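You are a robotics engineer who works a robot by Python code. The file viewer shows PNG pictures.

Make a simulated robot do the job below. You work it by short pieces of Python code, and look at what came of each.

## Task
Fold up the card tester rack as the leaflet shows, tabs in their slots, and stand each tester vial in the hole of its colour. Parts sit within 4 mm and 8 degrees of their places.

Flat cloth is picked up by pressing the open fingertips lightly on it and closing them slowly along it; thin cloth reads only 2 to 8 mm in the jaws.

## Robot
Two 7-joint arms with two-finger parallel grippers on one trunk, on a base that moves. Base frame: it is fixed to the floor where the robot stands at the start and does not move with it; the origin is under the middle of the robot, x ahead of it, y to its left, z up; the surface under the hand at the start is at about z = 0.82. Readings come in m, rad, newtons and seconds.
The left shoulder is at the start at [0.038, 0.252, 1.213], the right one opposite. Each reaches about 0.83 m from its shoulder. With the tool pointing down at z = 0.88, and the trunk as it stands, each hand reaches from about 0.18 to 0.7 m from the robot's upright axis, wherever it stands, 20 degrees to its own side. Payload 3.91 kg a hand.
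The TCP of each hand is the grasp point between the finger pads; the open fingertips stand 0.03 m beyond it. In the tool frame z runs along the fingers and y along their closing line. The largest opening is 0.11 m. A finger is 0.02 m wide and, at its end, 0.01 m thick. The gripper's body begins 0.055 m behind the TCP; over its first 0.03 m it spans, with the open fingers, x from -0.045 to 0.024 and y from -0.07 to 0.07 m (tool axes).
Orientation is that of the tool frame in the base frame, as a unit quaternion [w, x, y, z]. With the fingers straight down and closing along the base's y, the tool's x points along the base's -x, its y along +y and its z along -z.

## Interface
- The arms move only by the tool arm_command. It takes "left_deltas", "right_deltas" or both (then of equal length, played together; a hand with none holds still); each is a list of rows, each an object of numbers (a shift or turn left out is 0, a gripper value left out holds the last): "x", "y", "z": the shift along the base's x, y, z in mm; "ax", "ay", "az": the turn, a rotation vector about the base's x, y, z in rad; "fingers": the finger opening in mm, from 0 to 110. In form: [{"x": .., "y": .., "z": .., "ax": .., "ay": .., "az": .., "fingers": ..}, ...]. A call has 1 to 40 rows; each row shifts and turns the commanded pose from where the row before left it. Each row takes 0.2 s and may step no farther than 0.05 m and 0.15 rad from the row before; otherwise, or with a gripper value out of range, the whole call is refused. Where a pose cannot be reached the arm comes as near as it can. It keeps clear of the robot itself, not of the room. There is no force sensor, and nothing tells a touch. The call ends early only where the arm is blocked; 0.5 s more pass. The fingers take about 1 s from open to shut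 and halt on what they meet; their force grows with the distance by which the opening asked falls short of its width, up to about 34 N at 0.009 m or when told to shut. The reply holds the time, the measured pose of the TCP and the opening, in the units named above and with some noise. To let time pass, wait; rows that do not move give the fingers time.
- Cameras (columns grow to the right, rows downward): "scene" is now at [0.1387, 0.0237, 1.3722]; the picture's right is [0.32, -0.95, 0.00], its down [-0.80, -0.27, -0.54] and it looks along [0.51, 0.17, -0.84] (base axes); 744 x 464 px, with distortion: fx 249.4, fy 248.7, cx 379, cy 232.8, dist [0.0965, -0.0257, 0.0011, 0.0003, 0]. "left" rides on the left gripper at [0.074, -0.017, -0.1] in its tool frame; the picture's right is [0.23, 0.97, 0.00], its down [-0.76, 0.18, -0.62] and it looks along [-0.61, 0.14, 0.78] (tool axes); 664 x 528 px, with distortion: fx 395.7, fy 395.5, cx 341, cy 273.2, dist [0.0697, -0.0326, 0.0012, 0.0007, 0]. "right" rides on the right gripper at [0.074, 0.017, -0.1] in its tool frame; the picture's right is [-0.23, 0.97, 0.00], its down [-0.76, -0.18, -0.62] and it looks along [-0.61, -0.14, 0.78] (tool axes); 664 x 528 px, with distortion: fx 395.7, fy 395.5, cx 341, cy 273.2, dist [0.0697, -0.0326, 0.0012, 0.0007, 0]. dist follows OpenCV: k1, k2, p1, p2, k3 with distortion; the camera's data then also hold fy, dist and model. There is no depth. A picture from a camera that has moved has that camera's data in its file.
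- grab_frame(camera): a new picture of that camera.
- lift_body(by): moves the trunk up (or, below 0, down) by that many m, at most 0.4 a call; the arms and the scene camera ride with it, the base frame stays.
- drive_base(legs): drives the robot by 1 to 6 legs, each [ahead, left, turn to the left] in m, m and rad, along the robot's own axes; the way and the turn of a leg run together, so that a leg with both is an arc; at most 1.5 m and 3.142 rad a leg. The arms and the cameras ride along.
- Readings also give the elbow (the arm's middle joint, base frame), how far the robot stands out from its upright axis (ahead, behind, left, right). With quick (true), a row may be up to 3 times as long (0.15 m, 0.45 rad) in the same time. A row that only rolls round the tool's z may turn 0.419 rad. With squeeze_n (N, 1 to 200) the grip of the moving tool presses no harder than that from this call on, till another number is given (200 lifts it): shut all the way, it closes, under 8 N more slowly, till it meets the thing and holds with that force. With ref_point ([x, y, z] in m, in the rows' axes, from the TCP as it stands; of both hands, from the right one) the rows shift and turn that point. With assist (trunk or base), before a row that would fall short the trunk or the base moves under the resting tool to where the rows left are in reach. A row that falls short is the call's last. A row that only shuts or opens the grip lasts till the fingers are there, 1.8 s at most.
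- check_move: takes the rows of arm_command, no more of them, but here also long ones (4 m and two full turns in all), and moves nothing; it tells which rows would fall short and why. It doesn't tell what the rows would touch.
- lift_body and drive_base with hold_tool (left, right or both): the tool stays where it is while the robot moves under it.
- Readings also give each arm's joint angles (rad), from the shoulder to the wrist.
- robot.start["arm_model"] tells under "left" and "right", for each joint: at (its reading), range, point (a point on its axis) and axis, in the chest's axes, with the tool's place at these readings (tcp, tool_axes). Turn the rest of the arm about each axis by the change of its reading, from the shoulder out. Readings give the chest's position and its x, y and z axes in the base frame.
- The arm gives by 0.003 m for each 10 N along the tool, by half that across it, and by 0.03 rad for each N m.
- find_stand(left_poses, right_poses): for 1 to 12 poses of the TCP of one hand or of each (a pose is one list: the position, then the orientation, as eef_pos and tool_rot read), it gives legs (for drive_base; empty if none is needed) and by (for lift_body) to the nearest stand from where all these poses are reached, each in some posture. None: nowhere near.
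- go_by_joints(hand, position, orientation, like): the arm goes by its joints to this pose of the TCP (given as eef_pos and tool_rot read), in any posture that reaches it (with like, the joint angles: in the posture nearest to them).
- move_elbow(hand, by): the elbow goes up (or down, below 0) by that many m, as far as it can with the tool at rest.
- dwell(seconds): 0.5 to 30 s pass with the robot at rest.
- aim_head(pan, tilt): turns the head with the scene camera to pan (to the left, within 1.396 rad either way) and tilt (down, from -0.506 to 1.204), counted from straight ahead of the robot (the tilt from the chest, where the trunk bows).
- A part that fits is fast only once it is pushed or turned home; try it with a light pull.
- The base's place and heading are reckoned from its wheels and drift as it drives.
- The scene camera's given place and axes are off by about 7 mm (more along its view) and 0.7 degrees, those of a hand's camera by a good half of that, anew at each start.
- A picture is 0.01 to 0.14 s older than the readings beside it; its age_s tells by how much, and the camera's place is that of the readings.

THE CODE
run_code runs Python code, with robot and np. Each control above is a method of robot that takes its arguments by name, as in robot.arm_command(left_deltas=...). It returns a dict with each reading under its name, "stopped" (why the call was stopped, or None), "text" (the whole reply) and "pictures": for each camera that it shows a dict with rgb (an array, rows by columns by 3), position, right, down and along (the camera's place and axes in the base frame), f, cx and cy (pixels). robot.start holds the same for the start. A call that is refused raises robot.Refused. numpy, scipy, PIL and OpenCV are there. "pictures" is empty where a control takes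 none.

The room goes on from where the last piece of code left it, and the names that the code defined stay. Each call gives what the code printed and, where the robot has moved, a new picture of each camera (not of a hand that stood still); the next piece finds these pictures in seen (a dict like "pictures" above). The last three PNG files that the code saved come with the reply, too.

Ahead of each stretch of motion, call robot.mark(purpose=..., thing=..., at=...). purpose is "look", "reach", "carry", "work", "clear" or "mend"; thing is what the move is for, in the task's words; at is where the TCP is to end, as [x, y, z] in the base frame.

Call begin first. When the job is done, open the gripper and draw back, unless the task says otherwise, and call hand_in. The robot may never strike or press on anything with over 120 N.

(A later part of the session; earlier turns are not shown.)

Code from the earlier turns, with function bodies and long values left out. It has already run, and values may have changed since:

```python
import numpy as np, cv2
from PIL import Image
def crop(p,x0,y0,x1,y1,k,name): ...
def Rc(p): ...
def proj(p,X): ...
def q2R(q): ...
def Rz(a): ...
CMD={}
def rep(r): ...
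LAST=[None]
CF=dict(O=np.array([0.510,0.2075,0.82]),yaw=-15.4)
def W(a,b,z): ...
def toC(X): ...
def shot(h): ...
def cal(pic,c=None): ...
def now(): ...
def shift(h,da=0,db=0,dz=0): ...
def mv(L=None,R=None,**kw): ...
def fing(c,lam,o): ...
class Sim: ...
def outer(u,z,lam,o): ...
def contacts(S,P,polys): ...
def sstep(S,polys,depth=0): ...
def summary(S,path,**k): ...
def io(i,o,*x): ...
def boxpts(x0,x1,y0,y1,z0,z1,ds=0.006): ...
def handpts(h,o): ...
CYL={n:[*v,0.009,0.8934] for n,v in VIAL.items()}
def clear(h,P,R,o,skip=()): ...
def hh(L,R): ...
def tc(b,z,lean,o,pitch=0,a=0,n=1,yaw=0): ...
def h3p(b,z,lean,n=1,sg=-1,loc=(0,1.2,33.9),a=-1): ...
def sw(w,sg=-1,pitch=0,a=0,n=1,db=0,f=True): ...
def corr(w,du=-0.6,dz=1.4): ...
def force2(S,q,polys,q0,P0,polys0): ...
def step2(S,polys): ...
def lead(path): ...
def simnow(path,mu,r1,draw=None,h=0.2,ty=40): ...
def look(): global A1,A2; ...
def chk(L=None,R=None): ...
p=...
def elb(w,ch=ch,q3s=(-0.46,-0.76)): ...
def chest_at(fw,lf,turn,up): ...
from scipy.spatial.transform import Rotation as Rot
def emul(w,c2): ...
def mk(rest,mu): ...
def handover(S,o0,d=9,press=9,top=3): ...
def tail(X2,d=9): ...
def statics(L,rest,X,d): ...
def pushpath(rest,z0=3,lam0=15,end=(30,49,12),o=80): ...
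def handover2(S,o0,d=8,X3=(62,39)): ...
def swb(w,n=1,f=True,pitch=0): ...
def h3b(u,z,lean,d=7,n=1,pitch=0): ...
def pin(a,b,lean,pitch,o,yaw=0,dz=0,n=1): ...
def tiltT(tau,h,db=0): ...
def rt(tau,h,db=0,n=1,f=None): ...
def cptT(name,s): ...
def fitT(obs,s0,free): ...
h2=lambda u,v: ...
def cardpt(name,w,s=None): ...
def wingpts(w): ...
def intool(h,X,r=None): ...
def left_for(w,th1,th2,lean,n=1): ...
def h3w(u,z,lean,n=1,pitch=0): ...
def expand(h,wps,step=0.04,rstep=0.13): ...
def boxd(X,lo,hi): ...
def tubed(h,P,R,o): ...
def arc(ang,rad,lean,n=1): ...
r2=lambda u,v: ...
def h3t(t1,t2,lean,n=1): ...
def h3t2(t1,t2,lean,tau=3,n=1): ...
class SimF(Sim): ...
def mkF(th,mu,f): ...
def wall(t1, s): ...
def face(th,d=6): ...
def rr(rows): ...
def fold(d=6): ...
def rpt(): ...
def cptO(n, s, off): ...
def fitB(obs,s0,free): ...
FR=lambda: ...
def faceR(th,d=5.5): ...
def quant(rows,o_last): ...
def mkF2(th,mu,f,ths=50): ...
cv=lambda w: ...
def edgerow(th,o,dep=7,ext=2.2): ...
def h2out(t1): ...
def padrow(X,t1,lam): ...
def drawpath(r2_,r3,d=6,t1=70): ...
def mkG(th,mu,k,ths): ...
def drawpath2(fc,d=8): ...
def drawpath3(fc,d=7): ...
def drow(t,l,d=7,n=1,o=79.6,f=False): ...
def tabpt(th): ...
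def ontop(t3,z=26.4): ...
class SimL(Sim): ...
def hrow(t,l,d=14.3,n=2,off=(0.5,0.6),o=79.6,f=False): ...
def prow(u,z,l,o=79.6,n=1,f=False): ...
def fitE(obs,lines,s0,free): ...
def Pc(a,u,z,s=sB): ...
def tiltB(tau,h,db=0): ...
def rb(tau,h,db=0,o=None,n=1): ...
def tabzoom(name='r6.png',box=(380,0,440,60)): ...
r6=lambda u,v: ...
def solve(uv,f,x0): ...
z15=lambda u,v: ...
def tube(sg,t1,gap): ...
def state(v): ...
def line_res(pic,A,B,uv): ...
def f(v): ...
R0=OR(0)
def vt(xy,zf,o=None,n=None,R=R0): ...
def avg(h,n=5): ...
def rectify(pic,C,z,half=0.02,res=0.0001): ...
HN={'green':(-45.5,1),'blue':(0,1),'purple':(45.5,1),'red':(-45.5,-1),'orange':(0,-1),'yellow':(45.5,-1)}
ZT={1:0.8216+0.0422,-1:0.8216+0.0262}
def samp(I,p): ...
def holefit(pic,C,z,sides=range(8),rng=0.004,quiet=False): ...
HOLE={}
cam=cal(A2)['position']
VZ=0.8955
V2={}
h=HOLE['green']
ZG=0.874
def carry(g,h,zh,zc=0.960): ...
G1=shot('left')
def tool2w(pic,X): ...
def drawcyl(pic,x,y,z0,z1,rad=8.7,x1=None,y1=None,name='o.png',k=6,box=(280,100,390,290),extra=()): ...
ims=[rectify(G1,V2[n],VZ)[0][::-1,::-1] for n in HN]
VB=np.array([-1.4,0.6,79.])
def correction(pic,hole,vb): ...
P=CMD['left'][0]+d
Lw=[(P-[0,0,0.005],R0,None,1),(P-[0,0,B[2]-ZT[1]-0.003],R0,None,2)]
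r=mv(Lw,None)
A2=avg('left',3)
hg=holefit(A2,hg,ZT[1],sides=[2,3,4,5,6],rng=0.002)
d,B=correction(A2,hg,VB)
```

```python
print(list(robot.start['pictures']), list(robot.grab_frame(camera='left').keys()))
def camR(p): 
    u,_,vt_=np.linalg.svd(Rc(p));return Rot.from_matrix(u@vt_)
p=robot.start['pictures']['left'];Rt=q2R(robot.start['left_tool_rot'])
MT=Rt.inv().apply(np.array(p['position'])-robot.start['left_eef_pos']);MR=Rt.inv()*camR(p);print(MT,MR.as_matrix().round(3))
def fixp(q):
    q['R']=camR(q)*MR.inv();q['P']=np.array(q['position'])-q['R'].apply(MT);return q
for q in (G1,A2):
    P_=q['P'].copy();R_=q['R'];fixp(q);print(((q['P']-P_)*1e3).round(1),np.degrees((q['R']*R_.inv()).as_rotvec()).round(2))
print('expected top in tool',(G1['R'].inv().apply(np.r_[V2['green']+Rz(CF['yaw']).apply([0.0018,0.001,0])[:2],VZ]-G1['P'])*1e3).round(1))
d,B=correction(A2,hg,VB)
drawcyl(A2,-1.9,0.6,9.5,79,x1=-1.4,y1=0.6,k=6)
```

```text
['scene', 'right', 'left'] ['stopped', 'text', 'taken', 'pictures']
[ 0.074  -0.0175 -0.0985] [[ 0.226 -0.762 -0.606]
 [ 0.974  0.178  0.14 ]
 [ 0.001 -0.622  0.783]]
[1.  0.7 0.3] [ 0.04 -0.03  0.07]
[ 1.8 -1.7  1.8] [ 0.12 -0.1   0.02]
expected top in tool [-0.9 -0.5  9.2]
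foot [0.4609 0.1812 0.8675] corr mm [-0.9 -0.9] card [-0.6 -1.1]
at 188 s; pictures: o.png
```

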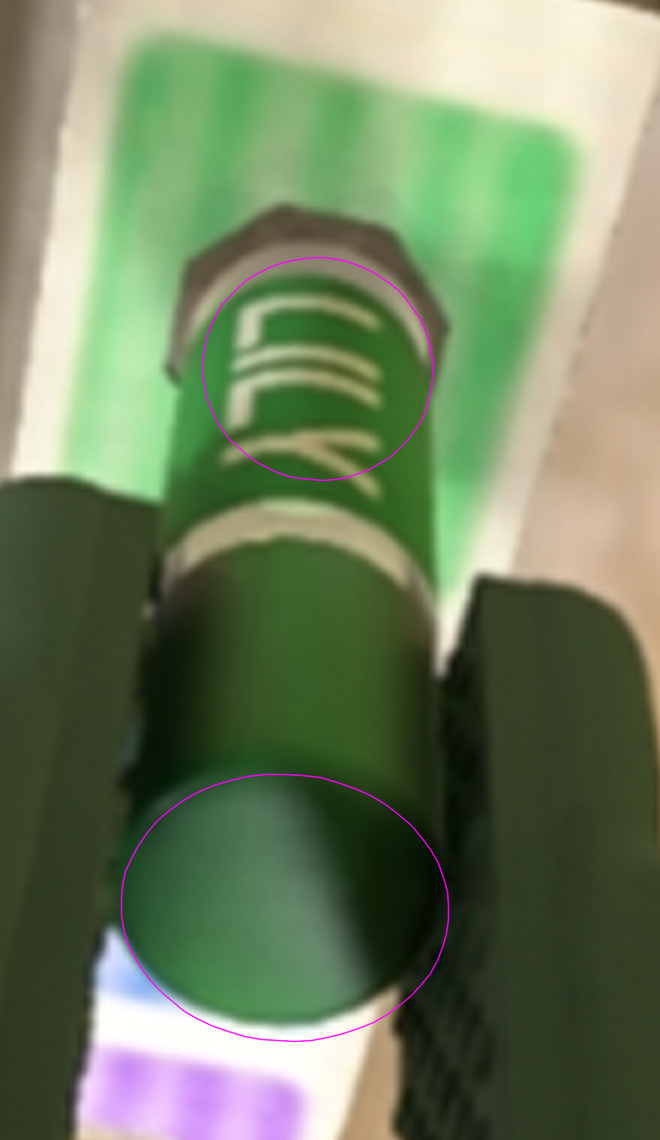

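```python
MT=np.array([0.074,-0.0173,-0.0992])
P=shift('left',0.0002,-0.0003,0);xy=P[:2];ZI=0.8708
def insert(xy,z0): return [vt(xy,z0-0.006,None,1),vt(xy,ZI+0.006,None,2),vt(xy,ZI,None,2)]
Lw=insert(xy,P[2]-0.03)
r=mv(Lw,None)
A3=fixp(shot('left'));crop(A3,132,0,532,330,2,'g.png')
print('z err',r['left_eef_pos'][2]-CMD['left'][0][2])
```

```text
t 189.8 stopped None
left [0.4585, 0.1821, 0.9008] err mm [ 0.  -0.1  0. ] deg [0.2 0.3 0. ] open 0.017 q [1.297, 0.731, -1.119, 1.791, 1.154, -1.691, 0.522] elbow [0.2248, 0.3811, 1.0669]
right [0.4872, -0.3297, 0.9891] err mm [-2.8  0.3 -0.9] deg [ 0.1 -0.2 -0.3] open 0.0502 q [2.271, 1.131, -2.119, 2.119, -1.557, 1.089, -2.175] elbow [0.2973, -0.6151, 1.2506]
chest [0.0463, -0.1051, 1.2132] [0.9385, 0.1344, -0.3181] base [0.0259, -0.1008, 0.144]
z err 0.0
at 190 s; pictures: scene, left, g.png
```

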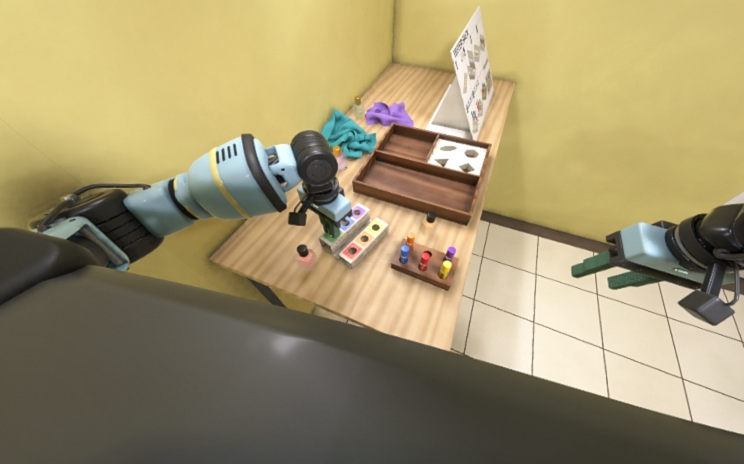

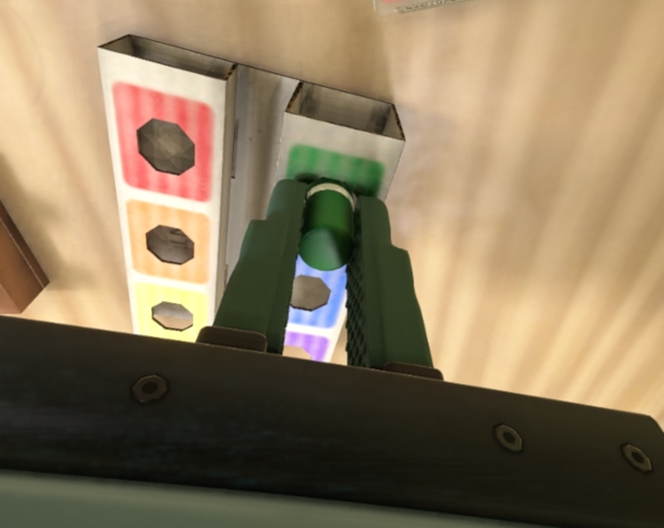

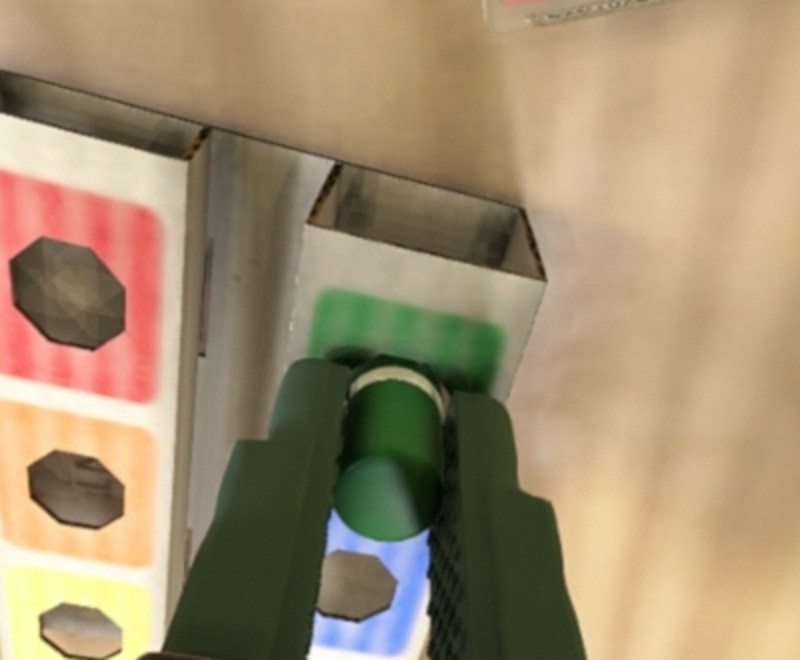

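```python
ZI=0.8688
r=mv([vt(xy,ZI,None,1)],None)
zz=[fixp(shot('left'))['P'][2]-CMD['left'][0][2] for i in range(6)];print('z err',np.round(np.array(zz)*1e3,1))
A3=fixp(shot('left'))
V3={n:v+Rz(CF['yaw']).apply([0.0003,0,0])[:2] for n,v in V2.items()}
def leave(xy,g,zc=0.912):
    d=(g-xy)/np.linalg.norm(g-xy)
    return [vt(xy,ZI,34,1),vt(xy,ZI+0.018,None,1),vt(xy,zc-0.006,None,1),vt(xy+d*0.02,zc,None,1),vt(g-d*0.02,zc),vt(g-d*0.003,0.903,None,1)]
g=V3['blue']
Lw=leave(xy,g)
robot.mark(purpose='clear',thing='green tester vial',at=[float(v) for v in Lw[2][0]])
r=mv(Lw[:1],None)
A4=fixp(shot('left'))
Image.fromarray(np.hstack([cv2.resize(q['rgb'][120:300,250:410],None,fx=4,fy=4,interpolation=cv2.INTER_CUBIC) for q in(A3,A4)])).save('g.png')
```

```text
t 190.3 stopped None
left [0.4598, 0.1822, 0.8997] err mm [ 1.3 -0.   0.9] deg [0.2 0.3 0.1] open 0.017 q [1.295, 0.73, -1.121, 1.785, 1.152, -1.688, 0.518] elbow [0.2248, 0.3822, 1.0679]
right [0.4872, -0.3297, 0.989] err mm [-2.8  0.3 -1. ] deg [ 0.1 -0.2 -0.3] open 0.0502 q [2.271, 1.131, -2.119, 2.119, -1.557, 1.089, -2.175] elbow [0.2973, -0.6151, 1.2506]
chest [0.0463, -0.1051, 1.2132] [0.9385, 0.1344, -0.3181] base [0.0259, -0.1008, 0.144]
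z err [1.1 1.1 1.1 1.1 1.1 1.1]
t 190.9 stopped None
left [0.4599, 0.1821, 0.8996] err mm [ 1.4 -0.1  0.8] deg [0.2 0.3 0.1] open 0.034 q [1.295, 0.73, -1.121, 1.785, 1.152, -1.688, 0.518] elbow [0.2248, 0.3822, 1.0679]
right [0.4871, -0.3297, 0.989] err mm [-2.9  0.3 -1. ] deg [ 0.1 -0.2 -0.3] open 0.0502 q [2.271, 1.131, -2.119, 2.119, -1.557, 1.089, -2.175] elbow [0.2973, -0.6151, 1.2506]
chest [0.0463, -0.1051, 1.2132] [0.9385, 0.1344, -0.3181] base [0.0259, -0.1008, 0.144]
at 191 s; pictures: scene, left, g.png
```

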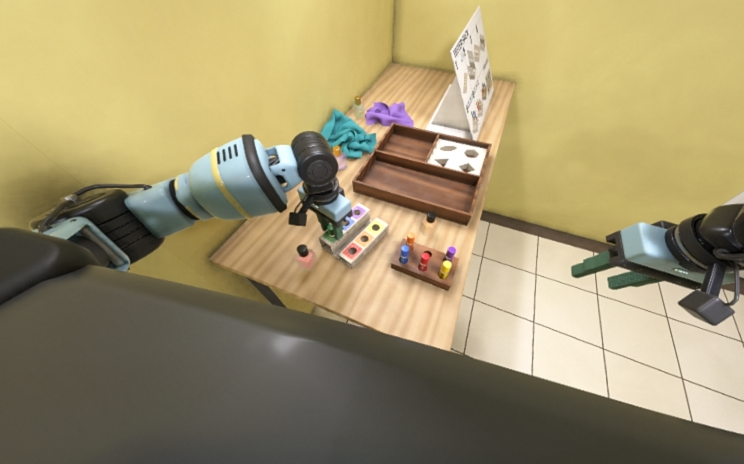

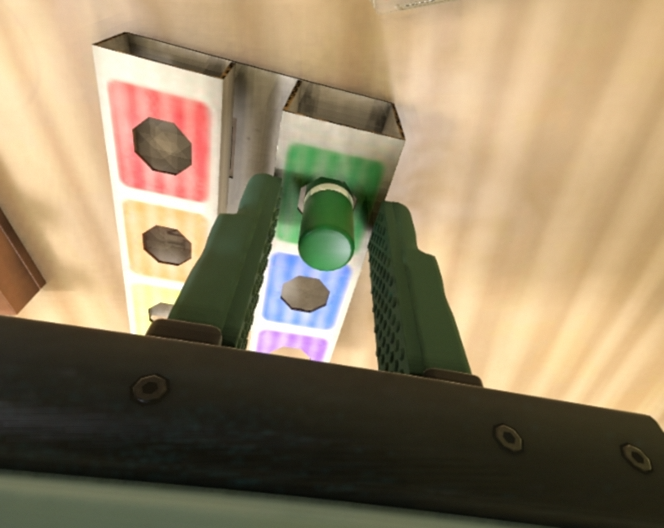

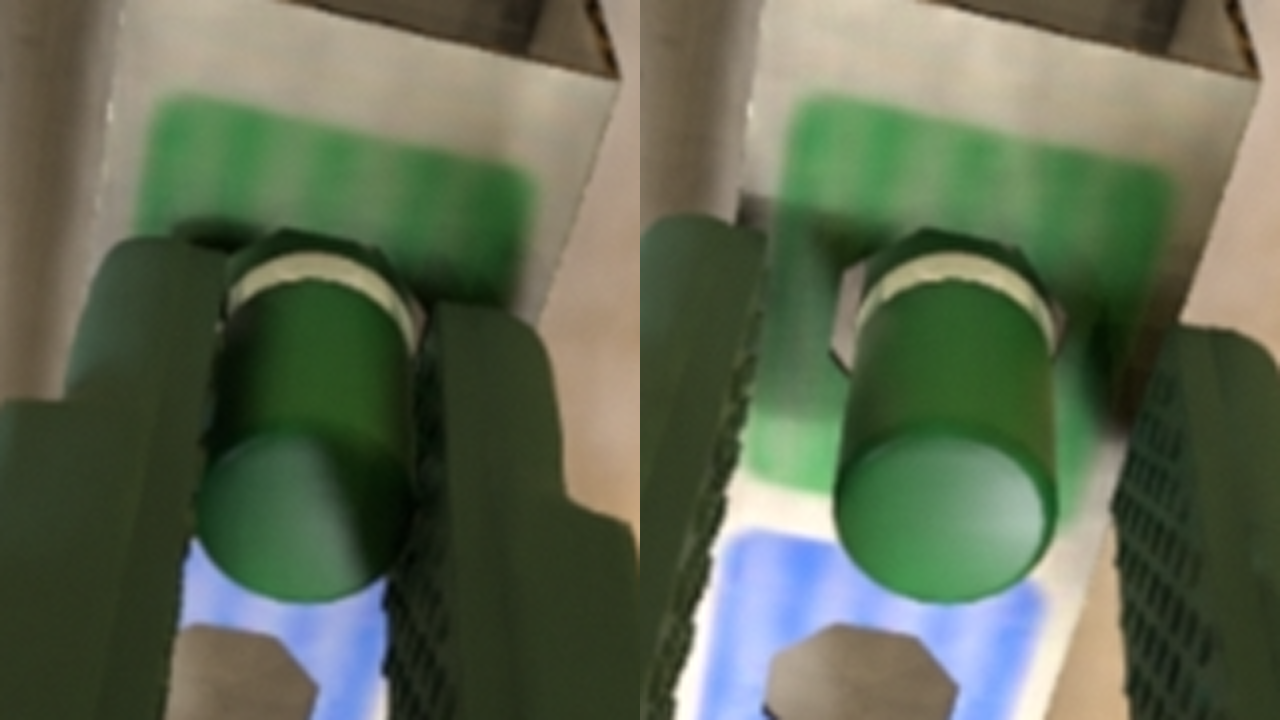

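```python
Rc_=Rz(CF['yaw'])
def update_holes(pic,names):
    ds=[]
    for n in names:
        print(n,end=' ');ds.append(holefit(pic,HOLE[n],ZT[HN[n][1]])-HOLE[n])
    return np.mean(ds,0)
# hole pattern: mean of the views so far
for n,(a,sg) in HN.items(): HOLE[n]=W((a+0.6)*1e-3,0.0317 if sg>0 else -0.0310,0)[:2]
d=update_holes(A4,['red','orange','blue']);print(d)
def fetch(n,xy,first=1,zc=0.912):
    global G1,A2
    g=V3[n];h=HOLE[n];Lw=leave(xy,g,zc)
    robot.mark(purpose='clear',thing=PREV[0]+' tester vial',at=[float(v) for v in Lw[2][0]])
    Lw=Lw[first:]+[vt(g,0.889,None,1),vt(g,ZG,None,2)]
    print(min((clear('left',w[0],w[1],34,skip=(n,)) for w in expand('left',Lw)),key=lambda s:float(s.split()[-1])))
    robot.mark(purpose='reach',thing=n+' tester vial',at=[float(g[0]),float(g[1]),ZG+0.03])
    r=mv(Lw+[vt(g,ZG,5,1)],None,squeeze_n=14)
    G1=fixp(shot('left'));crop(G1,132,0,532,330,2,'g.png')
    if r['stopped'] or not 0.0150<r['left_opening']<0.0190: raise SystemExit
    CYL.pop(n,None)
    robot.mark(purpose='carry',thing=n+' tester vial',at=[float(h[0]),float(h[1]),ZI+0.03])
    r=mv(carry(g,h,ZT[HN[n][1]]+0.0545),None)
    A2=fixp(avg('left',3))
def hoverview(n,names,vb=(-0.5,0,80.3)):
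    d=update_holes(A2,names);hh_=HOLE[n]+d;print('shift',(d*1e3).round(1))
    k=8;box=(285,105,385,280);im=cv2.resize(A2['rgb'],None,fx=k,fy=k,interpolation=cv2.INTER_CUBIC);t=np.linspace(0,2*np.pi,60)
    def dr(X,col): cv2.polylines(im,[np.round((proj(cal(A2),X)+.5)*k-.5).astype(np.int32)],True,col,1,cv2.LINE_AA)
    for z in(9.5,vb[2]): dr(tool2w(A2,np.c_[vb[0]+8.7*np.cos(t),vb[1]+8.7*np.sin(t),z+0*t]),(255,0,255))
    t8=np.radians(22.5+45*np.arange(8));dr(np.r_[hh_,ZT[HN[n][1]]]+Rc_.apply(np.c_[0.01104*np.cos(t8),0.01104*np.sin(t8),0*t8]),(0,255,255))
    raw=cv2.resize(A2['rgb'],None,fx=k,fy=k,interpolation=cv2.INTER_CUBIC)
    Image.fromarray(np.hstack([x[box[1]*k:box[3]*k,box[0]*k:box[2]*k] for x in(im,raw)])).save('o.png')
    return correction(A2,hh_,np.array(vb))
CYL['green']=[xy[0]+0.001,xy[1],0.009,0.8925];PREV=['green']
ZI=0.8693
fetch('blue',xy)
d,B=hoverview('blue',['red','orange','yellow'])
```

```text
red hole [0.4424 0.1225] card [-45.7 -28.9] size 20.55 n 40 rms 0.15
orange hole [0.4866 0.1099] card [  0.2 -29.1] size 20.23 n 40 rms 0.24
blue hole [0.5036 0.1705] card [ 0.2 33.8] size 20.43 n 40 rms 0.17
[0.     0.0021]
fingers-green 8
t 194.7 stopped None
left [0.4679, -0.0019, 0.9046] err mm [1.  0.5 0.6] deg [0.2 0.4 0.1] open 0.0167 q [1.443, 0.307, -1.333, 1.651, 1.154, -1.695, 0.855] elbow [0.3127, 0.2587, 1.0691]
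right [0.4871, -0.3297, 0.989] err mm [-2.9  0.3 -1. ] deg [ 0.1 -0.2 -0.3] open 0.0502 q [2.271, 1.131, -2.119, 2.119, -1.557, 1.089, -2.175] elbow [0.2973, -0.6151, 1.2506]
chest [0.0464, -0.1051, 1.2131] [0.9384, 0.1344, -0.3184] base [0.0259, -0.1008, 0.144]
t 196.9 stopped None
left [0.5044, 0.1703, 0.9498] err mm [1.  1.9 1.5] deg [0.2 0.4 0.1] open 0.0167 q [1.585, 0.667, -1.335, 1.634, 1.335, -1.635, 0.52] elbow [0.2689, 0.3675, 1.1281]
right [0.4871, -0.3298, 0.9892] err mm [-2.9  0.2 -0.8] deg [ 0.1 -0.2 -0.3] open 0.0502 q [2.269, 1.129, -2.119, 2.119, -1.559, 1.087, -2.175] elbow [0.2973, -0.6151, 1.2506]
chest [0.046, -0.1052, 1.2136] [0.9388, 0.1344, -0.317] base [0.0259, -0.1009, 0.144]
red hole [0.4435 0.1215] card [-44.5 -29.5] size 20.40 n 14 rms 0.11
orange hole [0.4872 0.109 ] card [  1.  -29.9] size 20.26 n 40 rms 0.15
yellow hole [0.5311 0.0965] card [ 46.6 -30.1] size 20.32 n 40 rms 0.21
shift [0.7 1. ]
foot [0.5052 0.1702 0.8685] corr mm [-1.  -0.8] card [-0.8 -1.1]
at 197 s; pictures: scene, left, g.png, o.png
```

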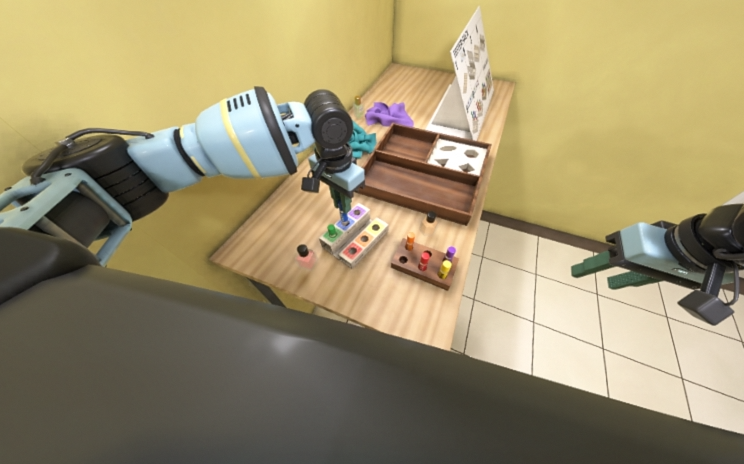

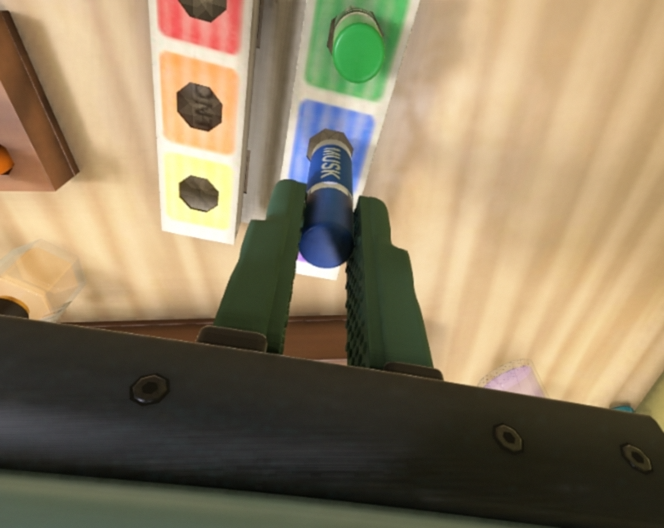

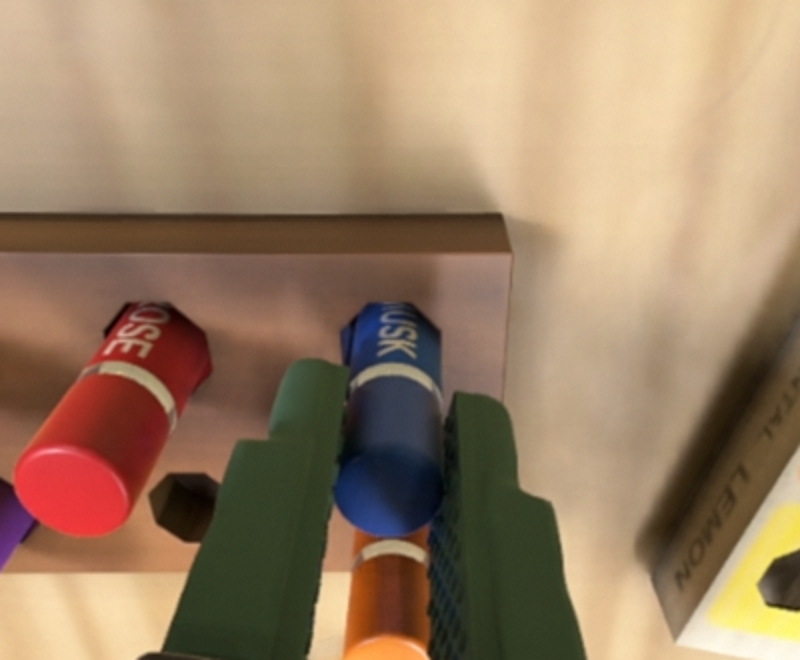

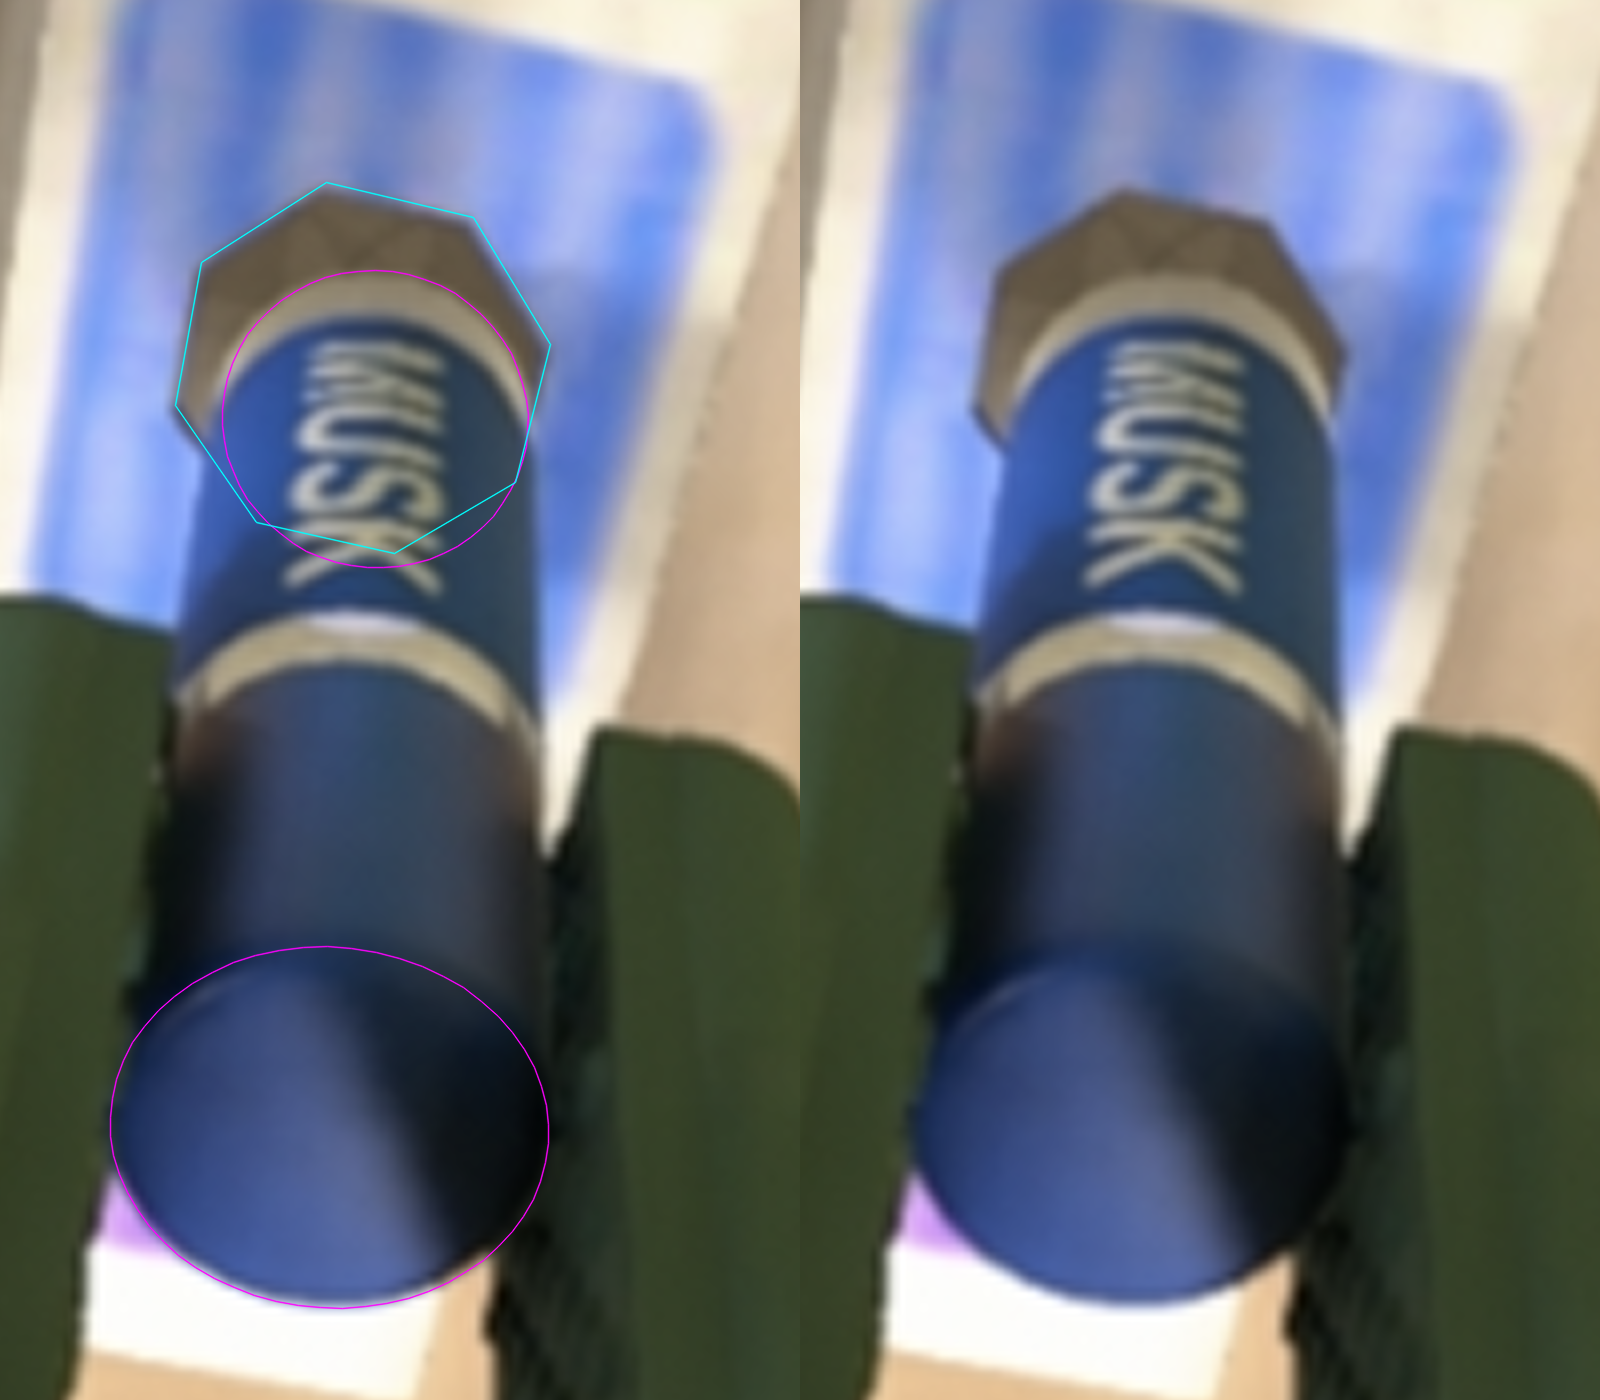

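```python
def place(n,d,zi=None):
    global A3,A4,xy
    e=(A2['P']-CMD['left'][0])[:2]-[0.0007,0.0];z0=CMD['left'][0][2]-0.03
    x1=CMD['left'][0][:2]+d[:2]+0.35*e;xy=CMD['left'][0][:2]+d[:2]+0.75*e
    print('aim',x1.round(4),xy.round(4))
    robot.mark(purpose='carry',thing=n+' tester vial',at=[float(xy[0]),float(xy[1]),ZI+0.03])
    r=mv([vt(x1,z0-0.002,None,1),vt(x1,z0-0.008,None,1),vt(xy,ZI+0.006,None,2 if HN[n][1]>0 else 1),vt(xy,ZI,None,2)],None)
    A3=fixp(shot('left'));ez=r['left_eef_pos'][2]-CMD['left'][0][2]
    dtop=np.abs(A3['rgb'][225:275,300:355].astype(float)-A2['rgb'][225:275,300:355]).mean();print('z err',round(ez*1e3,1),'cap change',round(dtop,1))
    if r['stopped'] or ez>0.0035:
        crop(A3,132,0,532,330,2,'g.png');raise SystemExit
    robot.mark(purpose='clear',thing=n+' tester vial',at=[float(xy[0]),float(xy[1]),0.936])
    r=mv([vt(xy,ZI,34,1)],None)
    A4=fixp(shot('left'));CYL[n]=[xy[0]+0.001,xy[1],0.009,0.8925];PREV[0]=n
    Image.fromarray(np.hstack([cv2.resize(q['rgb'][120:300,250:410],None,fx=4,fy=4,interpolation=cv2.INTER_CUBIC) for q in(A3,A4)])).save('g.png')
place('blue',d)
```

```text
aim [0.5028 0.168 ] [0.5032 0.1686]
t 198.3 stopped None
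left [0.5044, 0.1688, 0.9] err mm [1.2 0.2 0.7] deg [0.1 0.5 0.1] open 0.0167 q [1.531, 0.651, -1.388, 1.592, 1.285, -1.541, 0.506] elbow [0.2662, 0.3606, 1.1099]
right [0.4871, -0.3297, 0.9893] err mm [-2.9  0.3 -0.7] deg [ 0.1 -0.2 -0.3] open 0.0502 q [2.272, 1.131, -2.117, 2.121, -1.557, 1.091, -2.175] elbow [0.2996, -0.6141, 1.2516]
chest [0.0465, -0.1051, 1.2127] [0.9381, 0.1343, -0.3194] base [0.0259, -0.1009, 0.144]
z err 0.7 cap change 9.0
t 198.9 stopped None
left [0.5044, 0.1688, 0.8999] err mm [1.2 0.2 0.6] deg [0.1 0.5 0.1] open 0.034 q [1.531, 0.651, -1.388, 1.592, 1.285, -1.541, 0.506] elbow [0.2662, 0.3606, 1.1099]
right [0.4871, -0.3297, 0.989] err mm [-2.9  0.3 -1. ] deg [ 0.1 -0.2 -0.3] open 0.0502 q [2.272, 1.131, -2.117, 2.121, -1.557, 1.091, -2.175] elbow [0.2996, -0.6141, 1.2516]
chest [0.0466, -0.1051, 1.2127] [0.938, 0.1343, -0.3195] base [0.0259, -0.1008, 0.144]
at 199 s; pictures: scene, left, g.png
```

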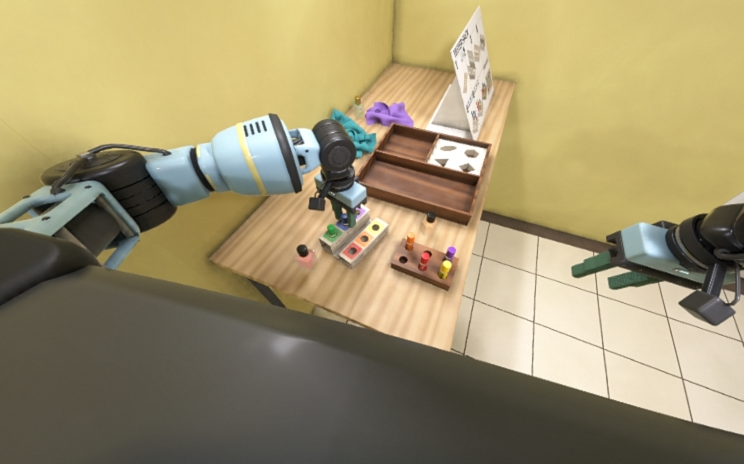

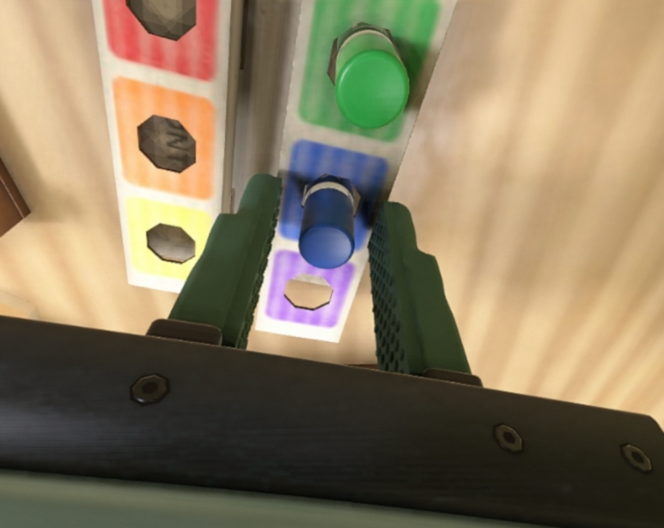

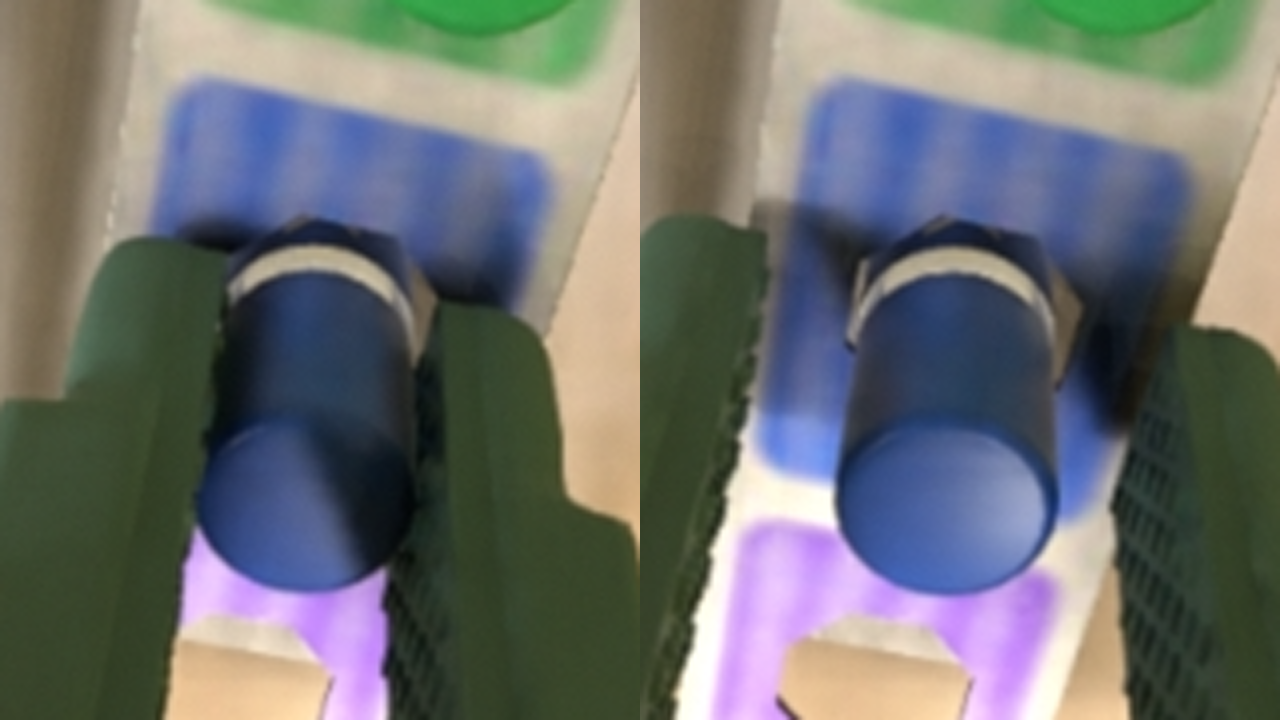

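```python
d=update_holes(A4,['orange','yellow','purple']);print(d)
for n in HOLE: HOLE[n]=HOLE[n]+0.7*d
fetch('purple',xy)
d,B=hoverview('purple',['orange','yellow'])
```

```text
orange hole [0.4867 0.1081] card [  0.7 -30.8] size 20.41 n 40 rms 0.16
yellow hole [0.5307 0.0956] card [ 46.5 -31. ] size 20.17 n 40 rms 0.22
purple hole [0.5478 0.1561] card [46.7 31.9] size 20.86 n 40 rms 0.21
[0.0004 0.    ]
fingers-blue 8
t 202.9 stopped None
left [0.5051, -0.1003, 0.9033] err mm [ 1.  -0.1 -0.7] deg [0.1 0.5 0.1] open 0.0169 q [1.553, -0.005, -1.443, 1.274, 1.215, -1.597, 0.841] elbow [0.3466, 0.1624, 1.0992]
right [0.4871, -0.3298, 0.989] err mm [-2.9  0.2 -1. ] deg [ 0.1 -0.2 -0.3] open 0.0502 q [2.271, 1.131, -2.119, 2.119, -1.557, 1.089, -2.175] elbow [0.2978, -0.6167, 1.2503]
chest [0.0463, -0.1051, 1.2133] [0.9385, 0.1344, -0.3179] base [0.0259, -0.1008, 0.144]
t 205.7 stopped None
left [0.5483, 0.1595, 0.9505] err mm [0.8 3.4 2.2] deg [0.1 0.5 0.1] open 0.017 q [1.614, 0.538, -1.323, 1.415, 1.319, -1.639, 0.428] elbow [0.2982, 0.3341, 1.1295]
right [0.4871, -0.3298, 0.9892] err mm [-2.9  0.2 -0.8] deg [ 0.1 -0.2 -0.3] open 0.0502 q [2.272, 1.131, -2.117, 2.121, -1.557, 1.091, -2.175] elbow [0.2984, -0.6141, 1.2499]
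chest [0.0465, -0.1052, 1.2128] [0.9382, 0.1343, -0.3191] base [0.0259, -0.1009, 0.144]
orange hole [0.4872 0.1077] card [  1.3 -31.1] size 20.40 n 14 rms 0.08
yellow hole [0.531  0.0951] card [ 46.9 -31.4] size 20.32 n 40 rms 0.18
shift [ 0.4 -0.5]
foot [0.5494 0.1577 0.87  ] corr mm [-1.5 -2.1] card [-0.9 -2.4]
at 206 s; pictures: scene, left, g.png, o.png
```

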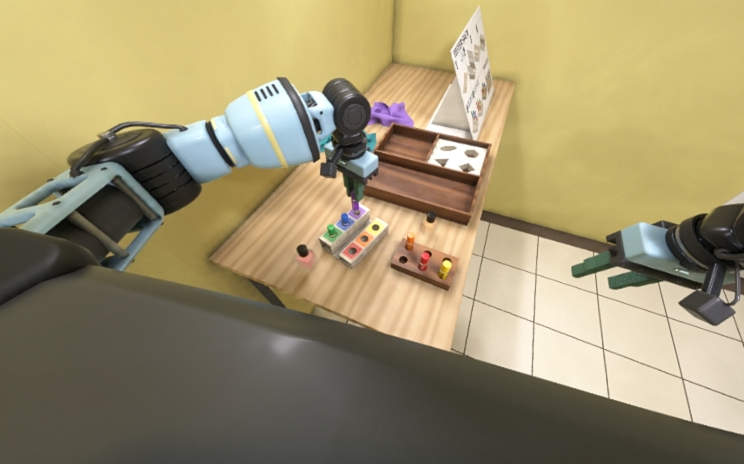

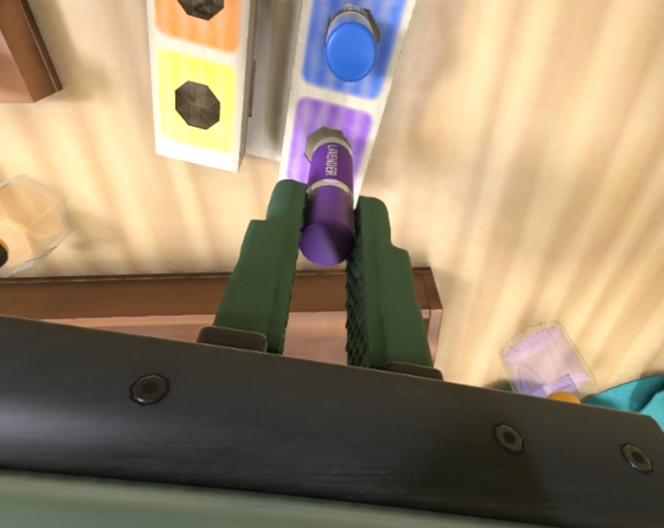

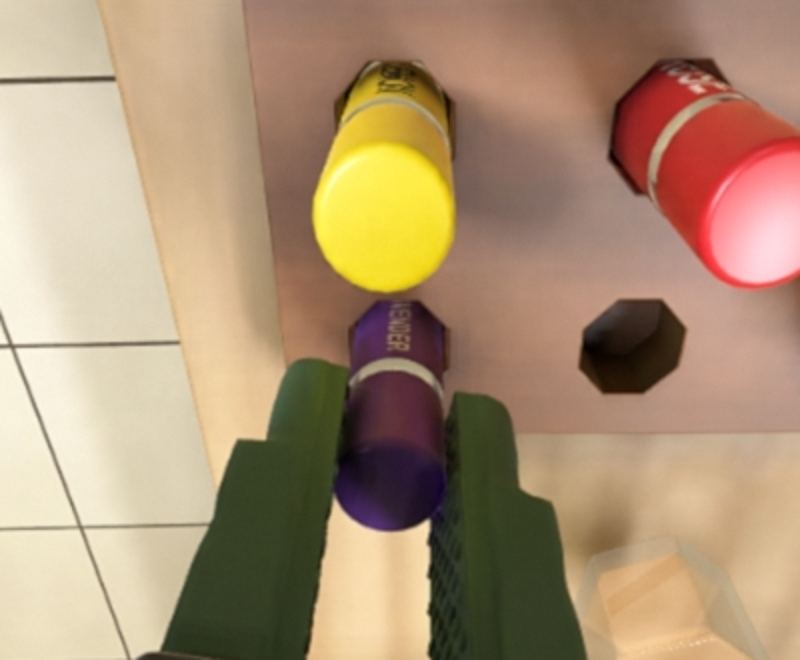

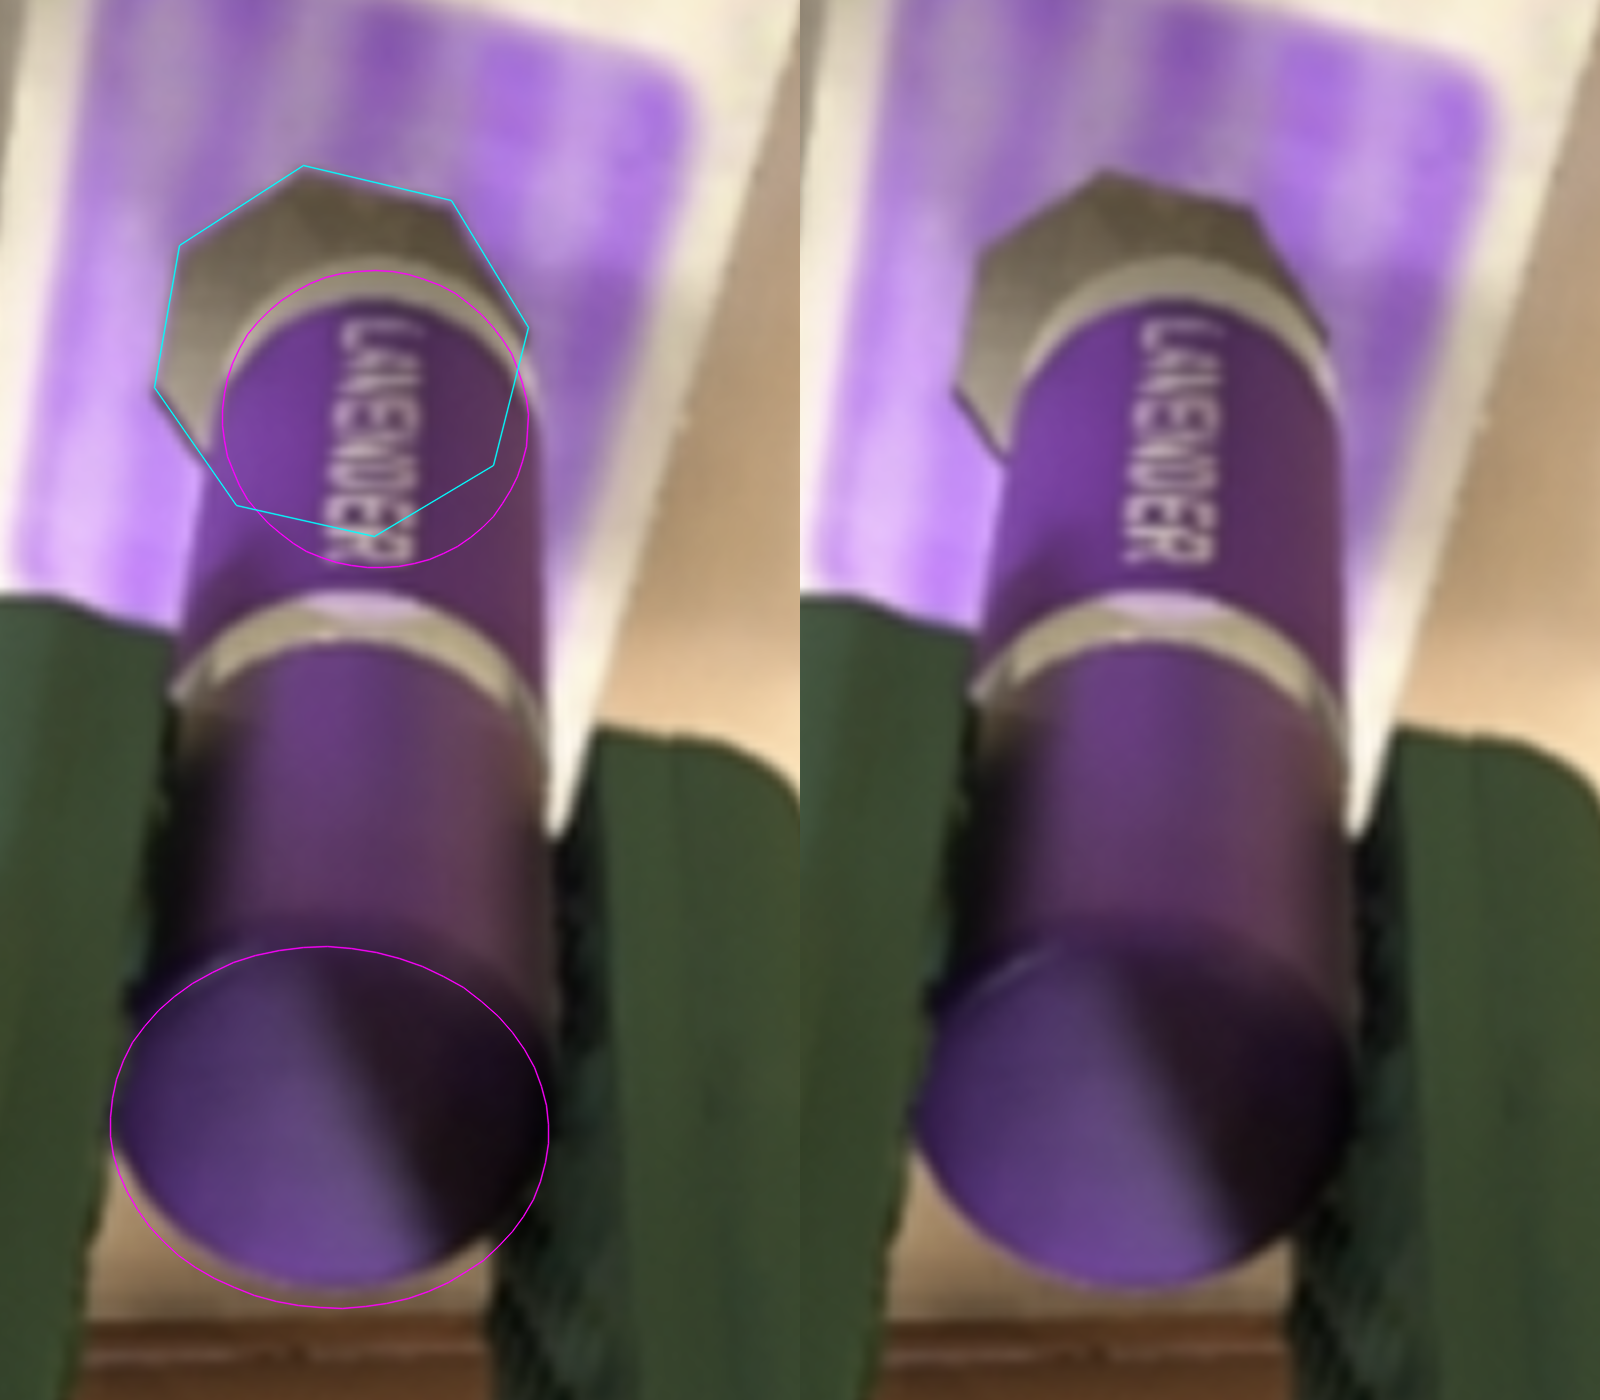

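```python
d=Rc_.apply([0.00045,-0.0026,0])
ZI=0.8688
place('purple',d)
```

```text
aim [0.5477 0.154 ] [0.5482 0.1546]
t 207.1 stopped None
left [0.5486, 0.1567, 0.8997] err mm [0.4 2.1 0.9] deg [0.1 0.5 0.1] open 0.017 q [1.538, 0.513, -1.346, 1.367, 1.262, -1.559, 0.408] elbow [0.2906, 0.322, 1.1059]
right [0.4871, -0.3297, 0.9892] err mm [-2.9  0.3 -0.8] deg [ 0.1 -0.2 -0.3] open 0.0502 q [2.272, 1.131, -2.117, 2.121, -1.557, 1.091, -2.175] elbow [0.2984, -0.6141, 1.2499]
chest [0.0464, -0.1051, 1.2129] [0.9382, 0.1343, -0.3189] base [0.0259, -0.1008, 0.144]
z err 0.9 cap change 26.4
t 207.6 stopped None
left [0.5487, 0.1559, 0.8993] err mm [0.5 1.3 0.5] deg [0.2 0.6 0.1] open 0.034 q [1.536, 0.513, -1.346, 1.367, 1.262, -1.557, 0.407] elbow [0.2932, 0.3257, 1.1054]
right [0.4871, -0.3297, 0.989] err mm [-2.9  0.3 -1. ] deg [ 0.1 -0.2 -0.3] open 0.0502 q [2.272, 1.131, -2.117, 2.121, -1.557, 1.091, -2.175] elbow [0.2984, -0.6141, 1.2499]
chest [0.0465, -0.1051, 1.2128] [0.9382, 0.1343, -0.3191] base [0.0259, -0.1008, 0.144]
at 208 s; pictures: scene, left, g.png
```

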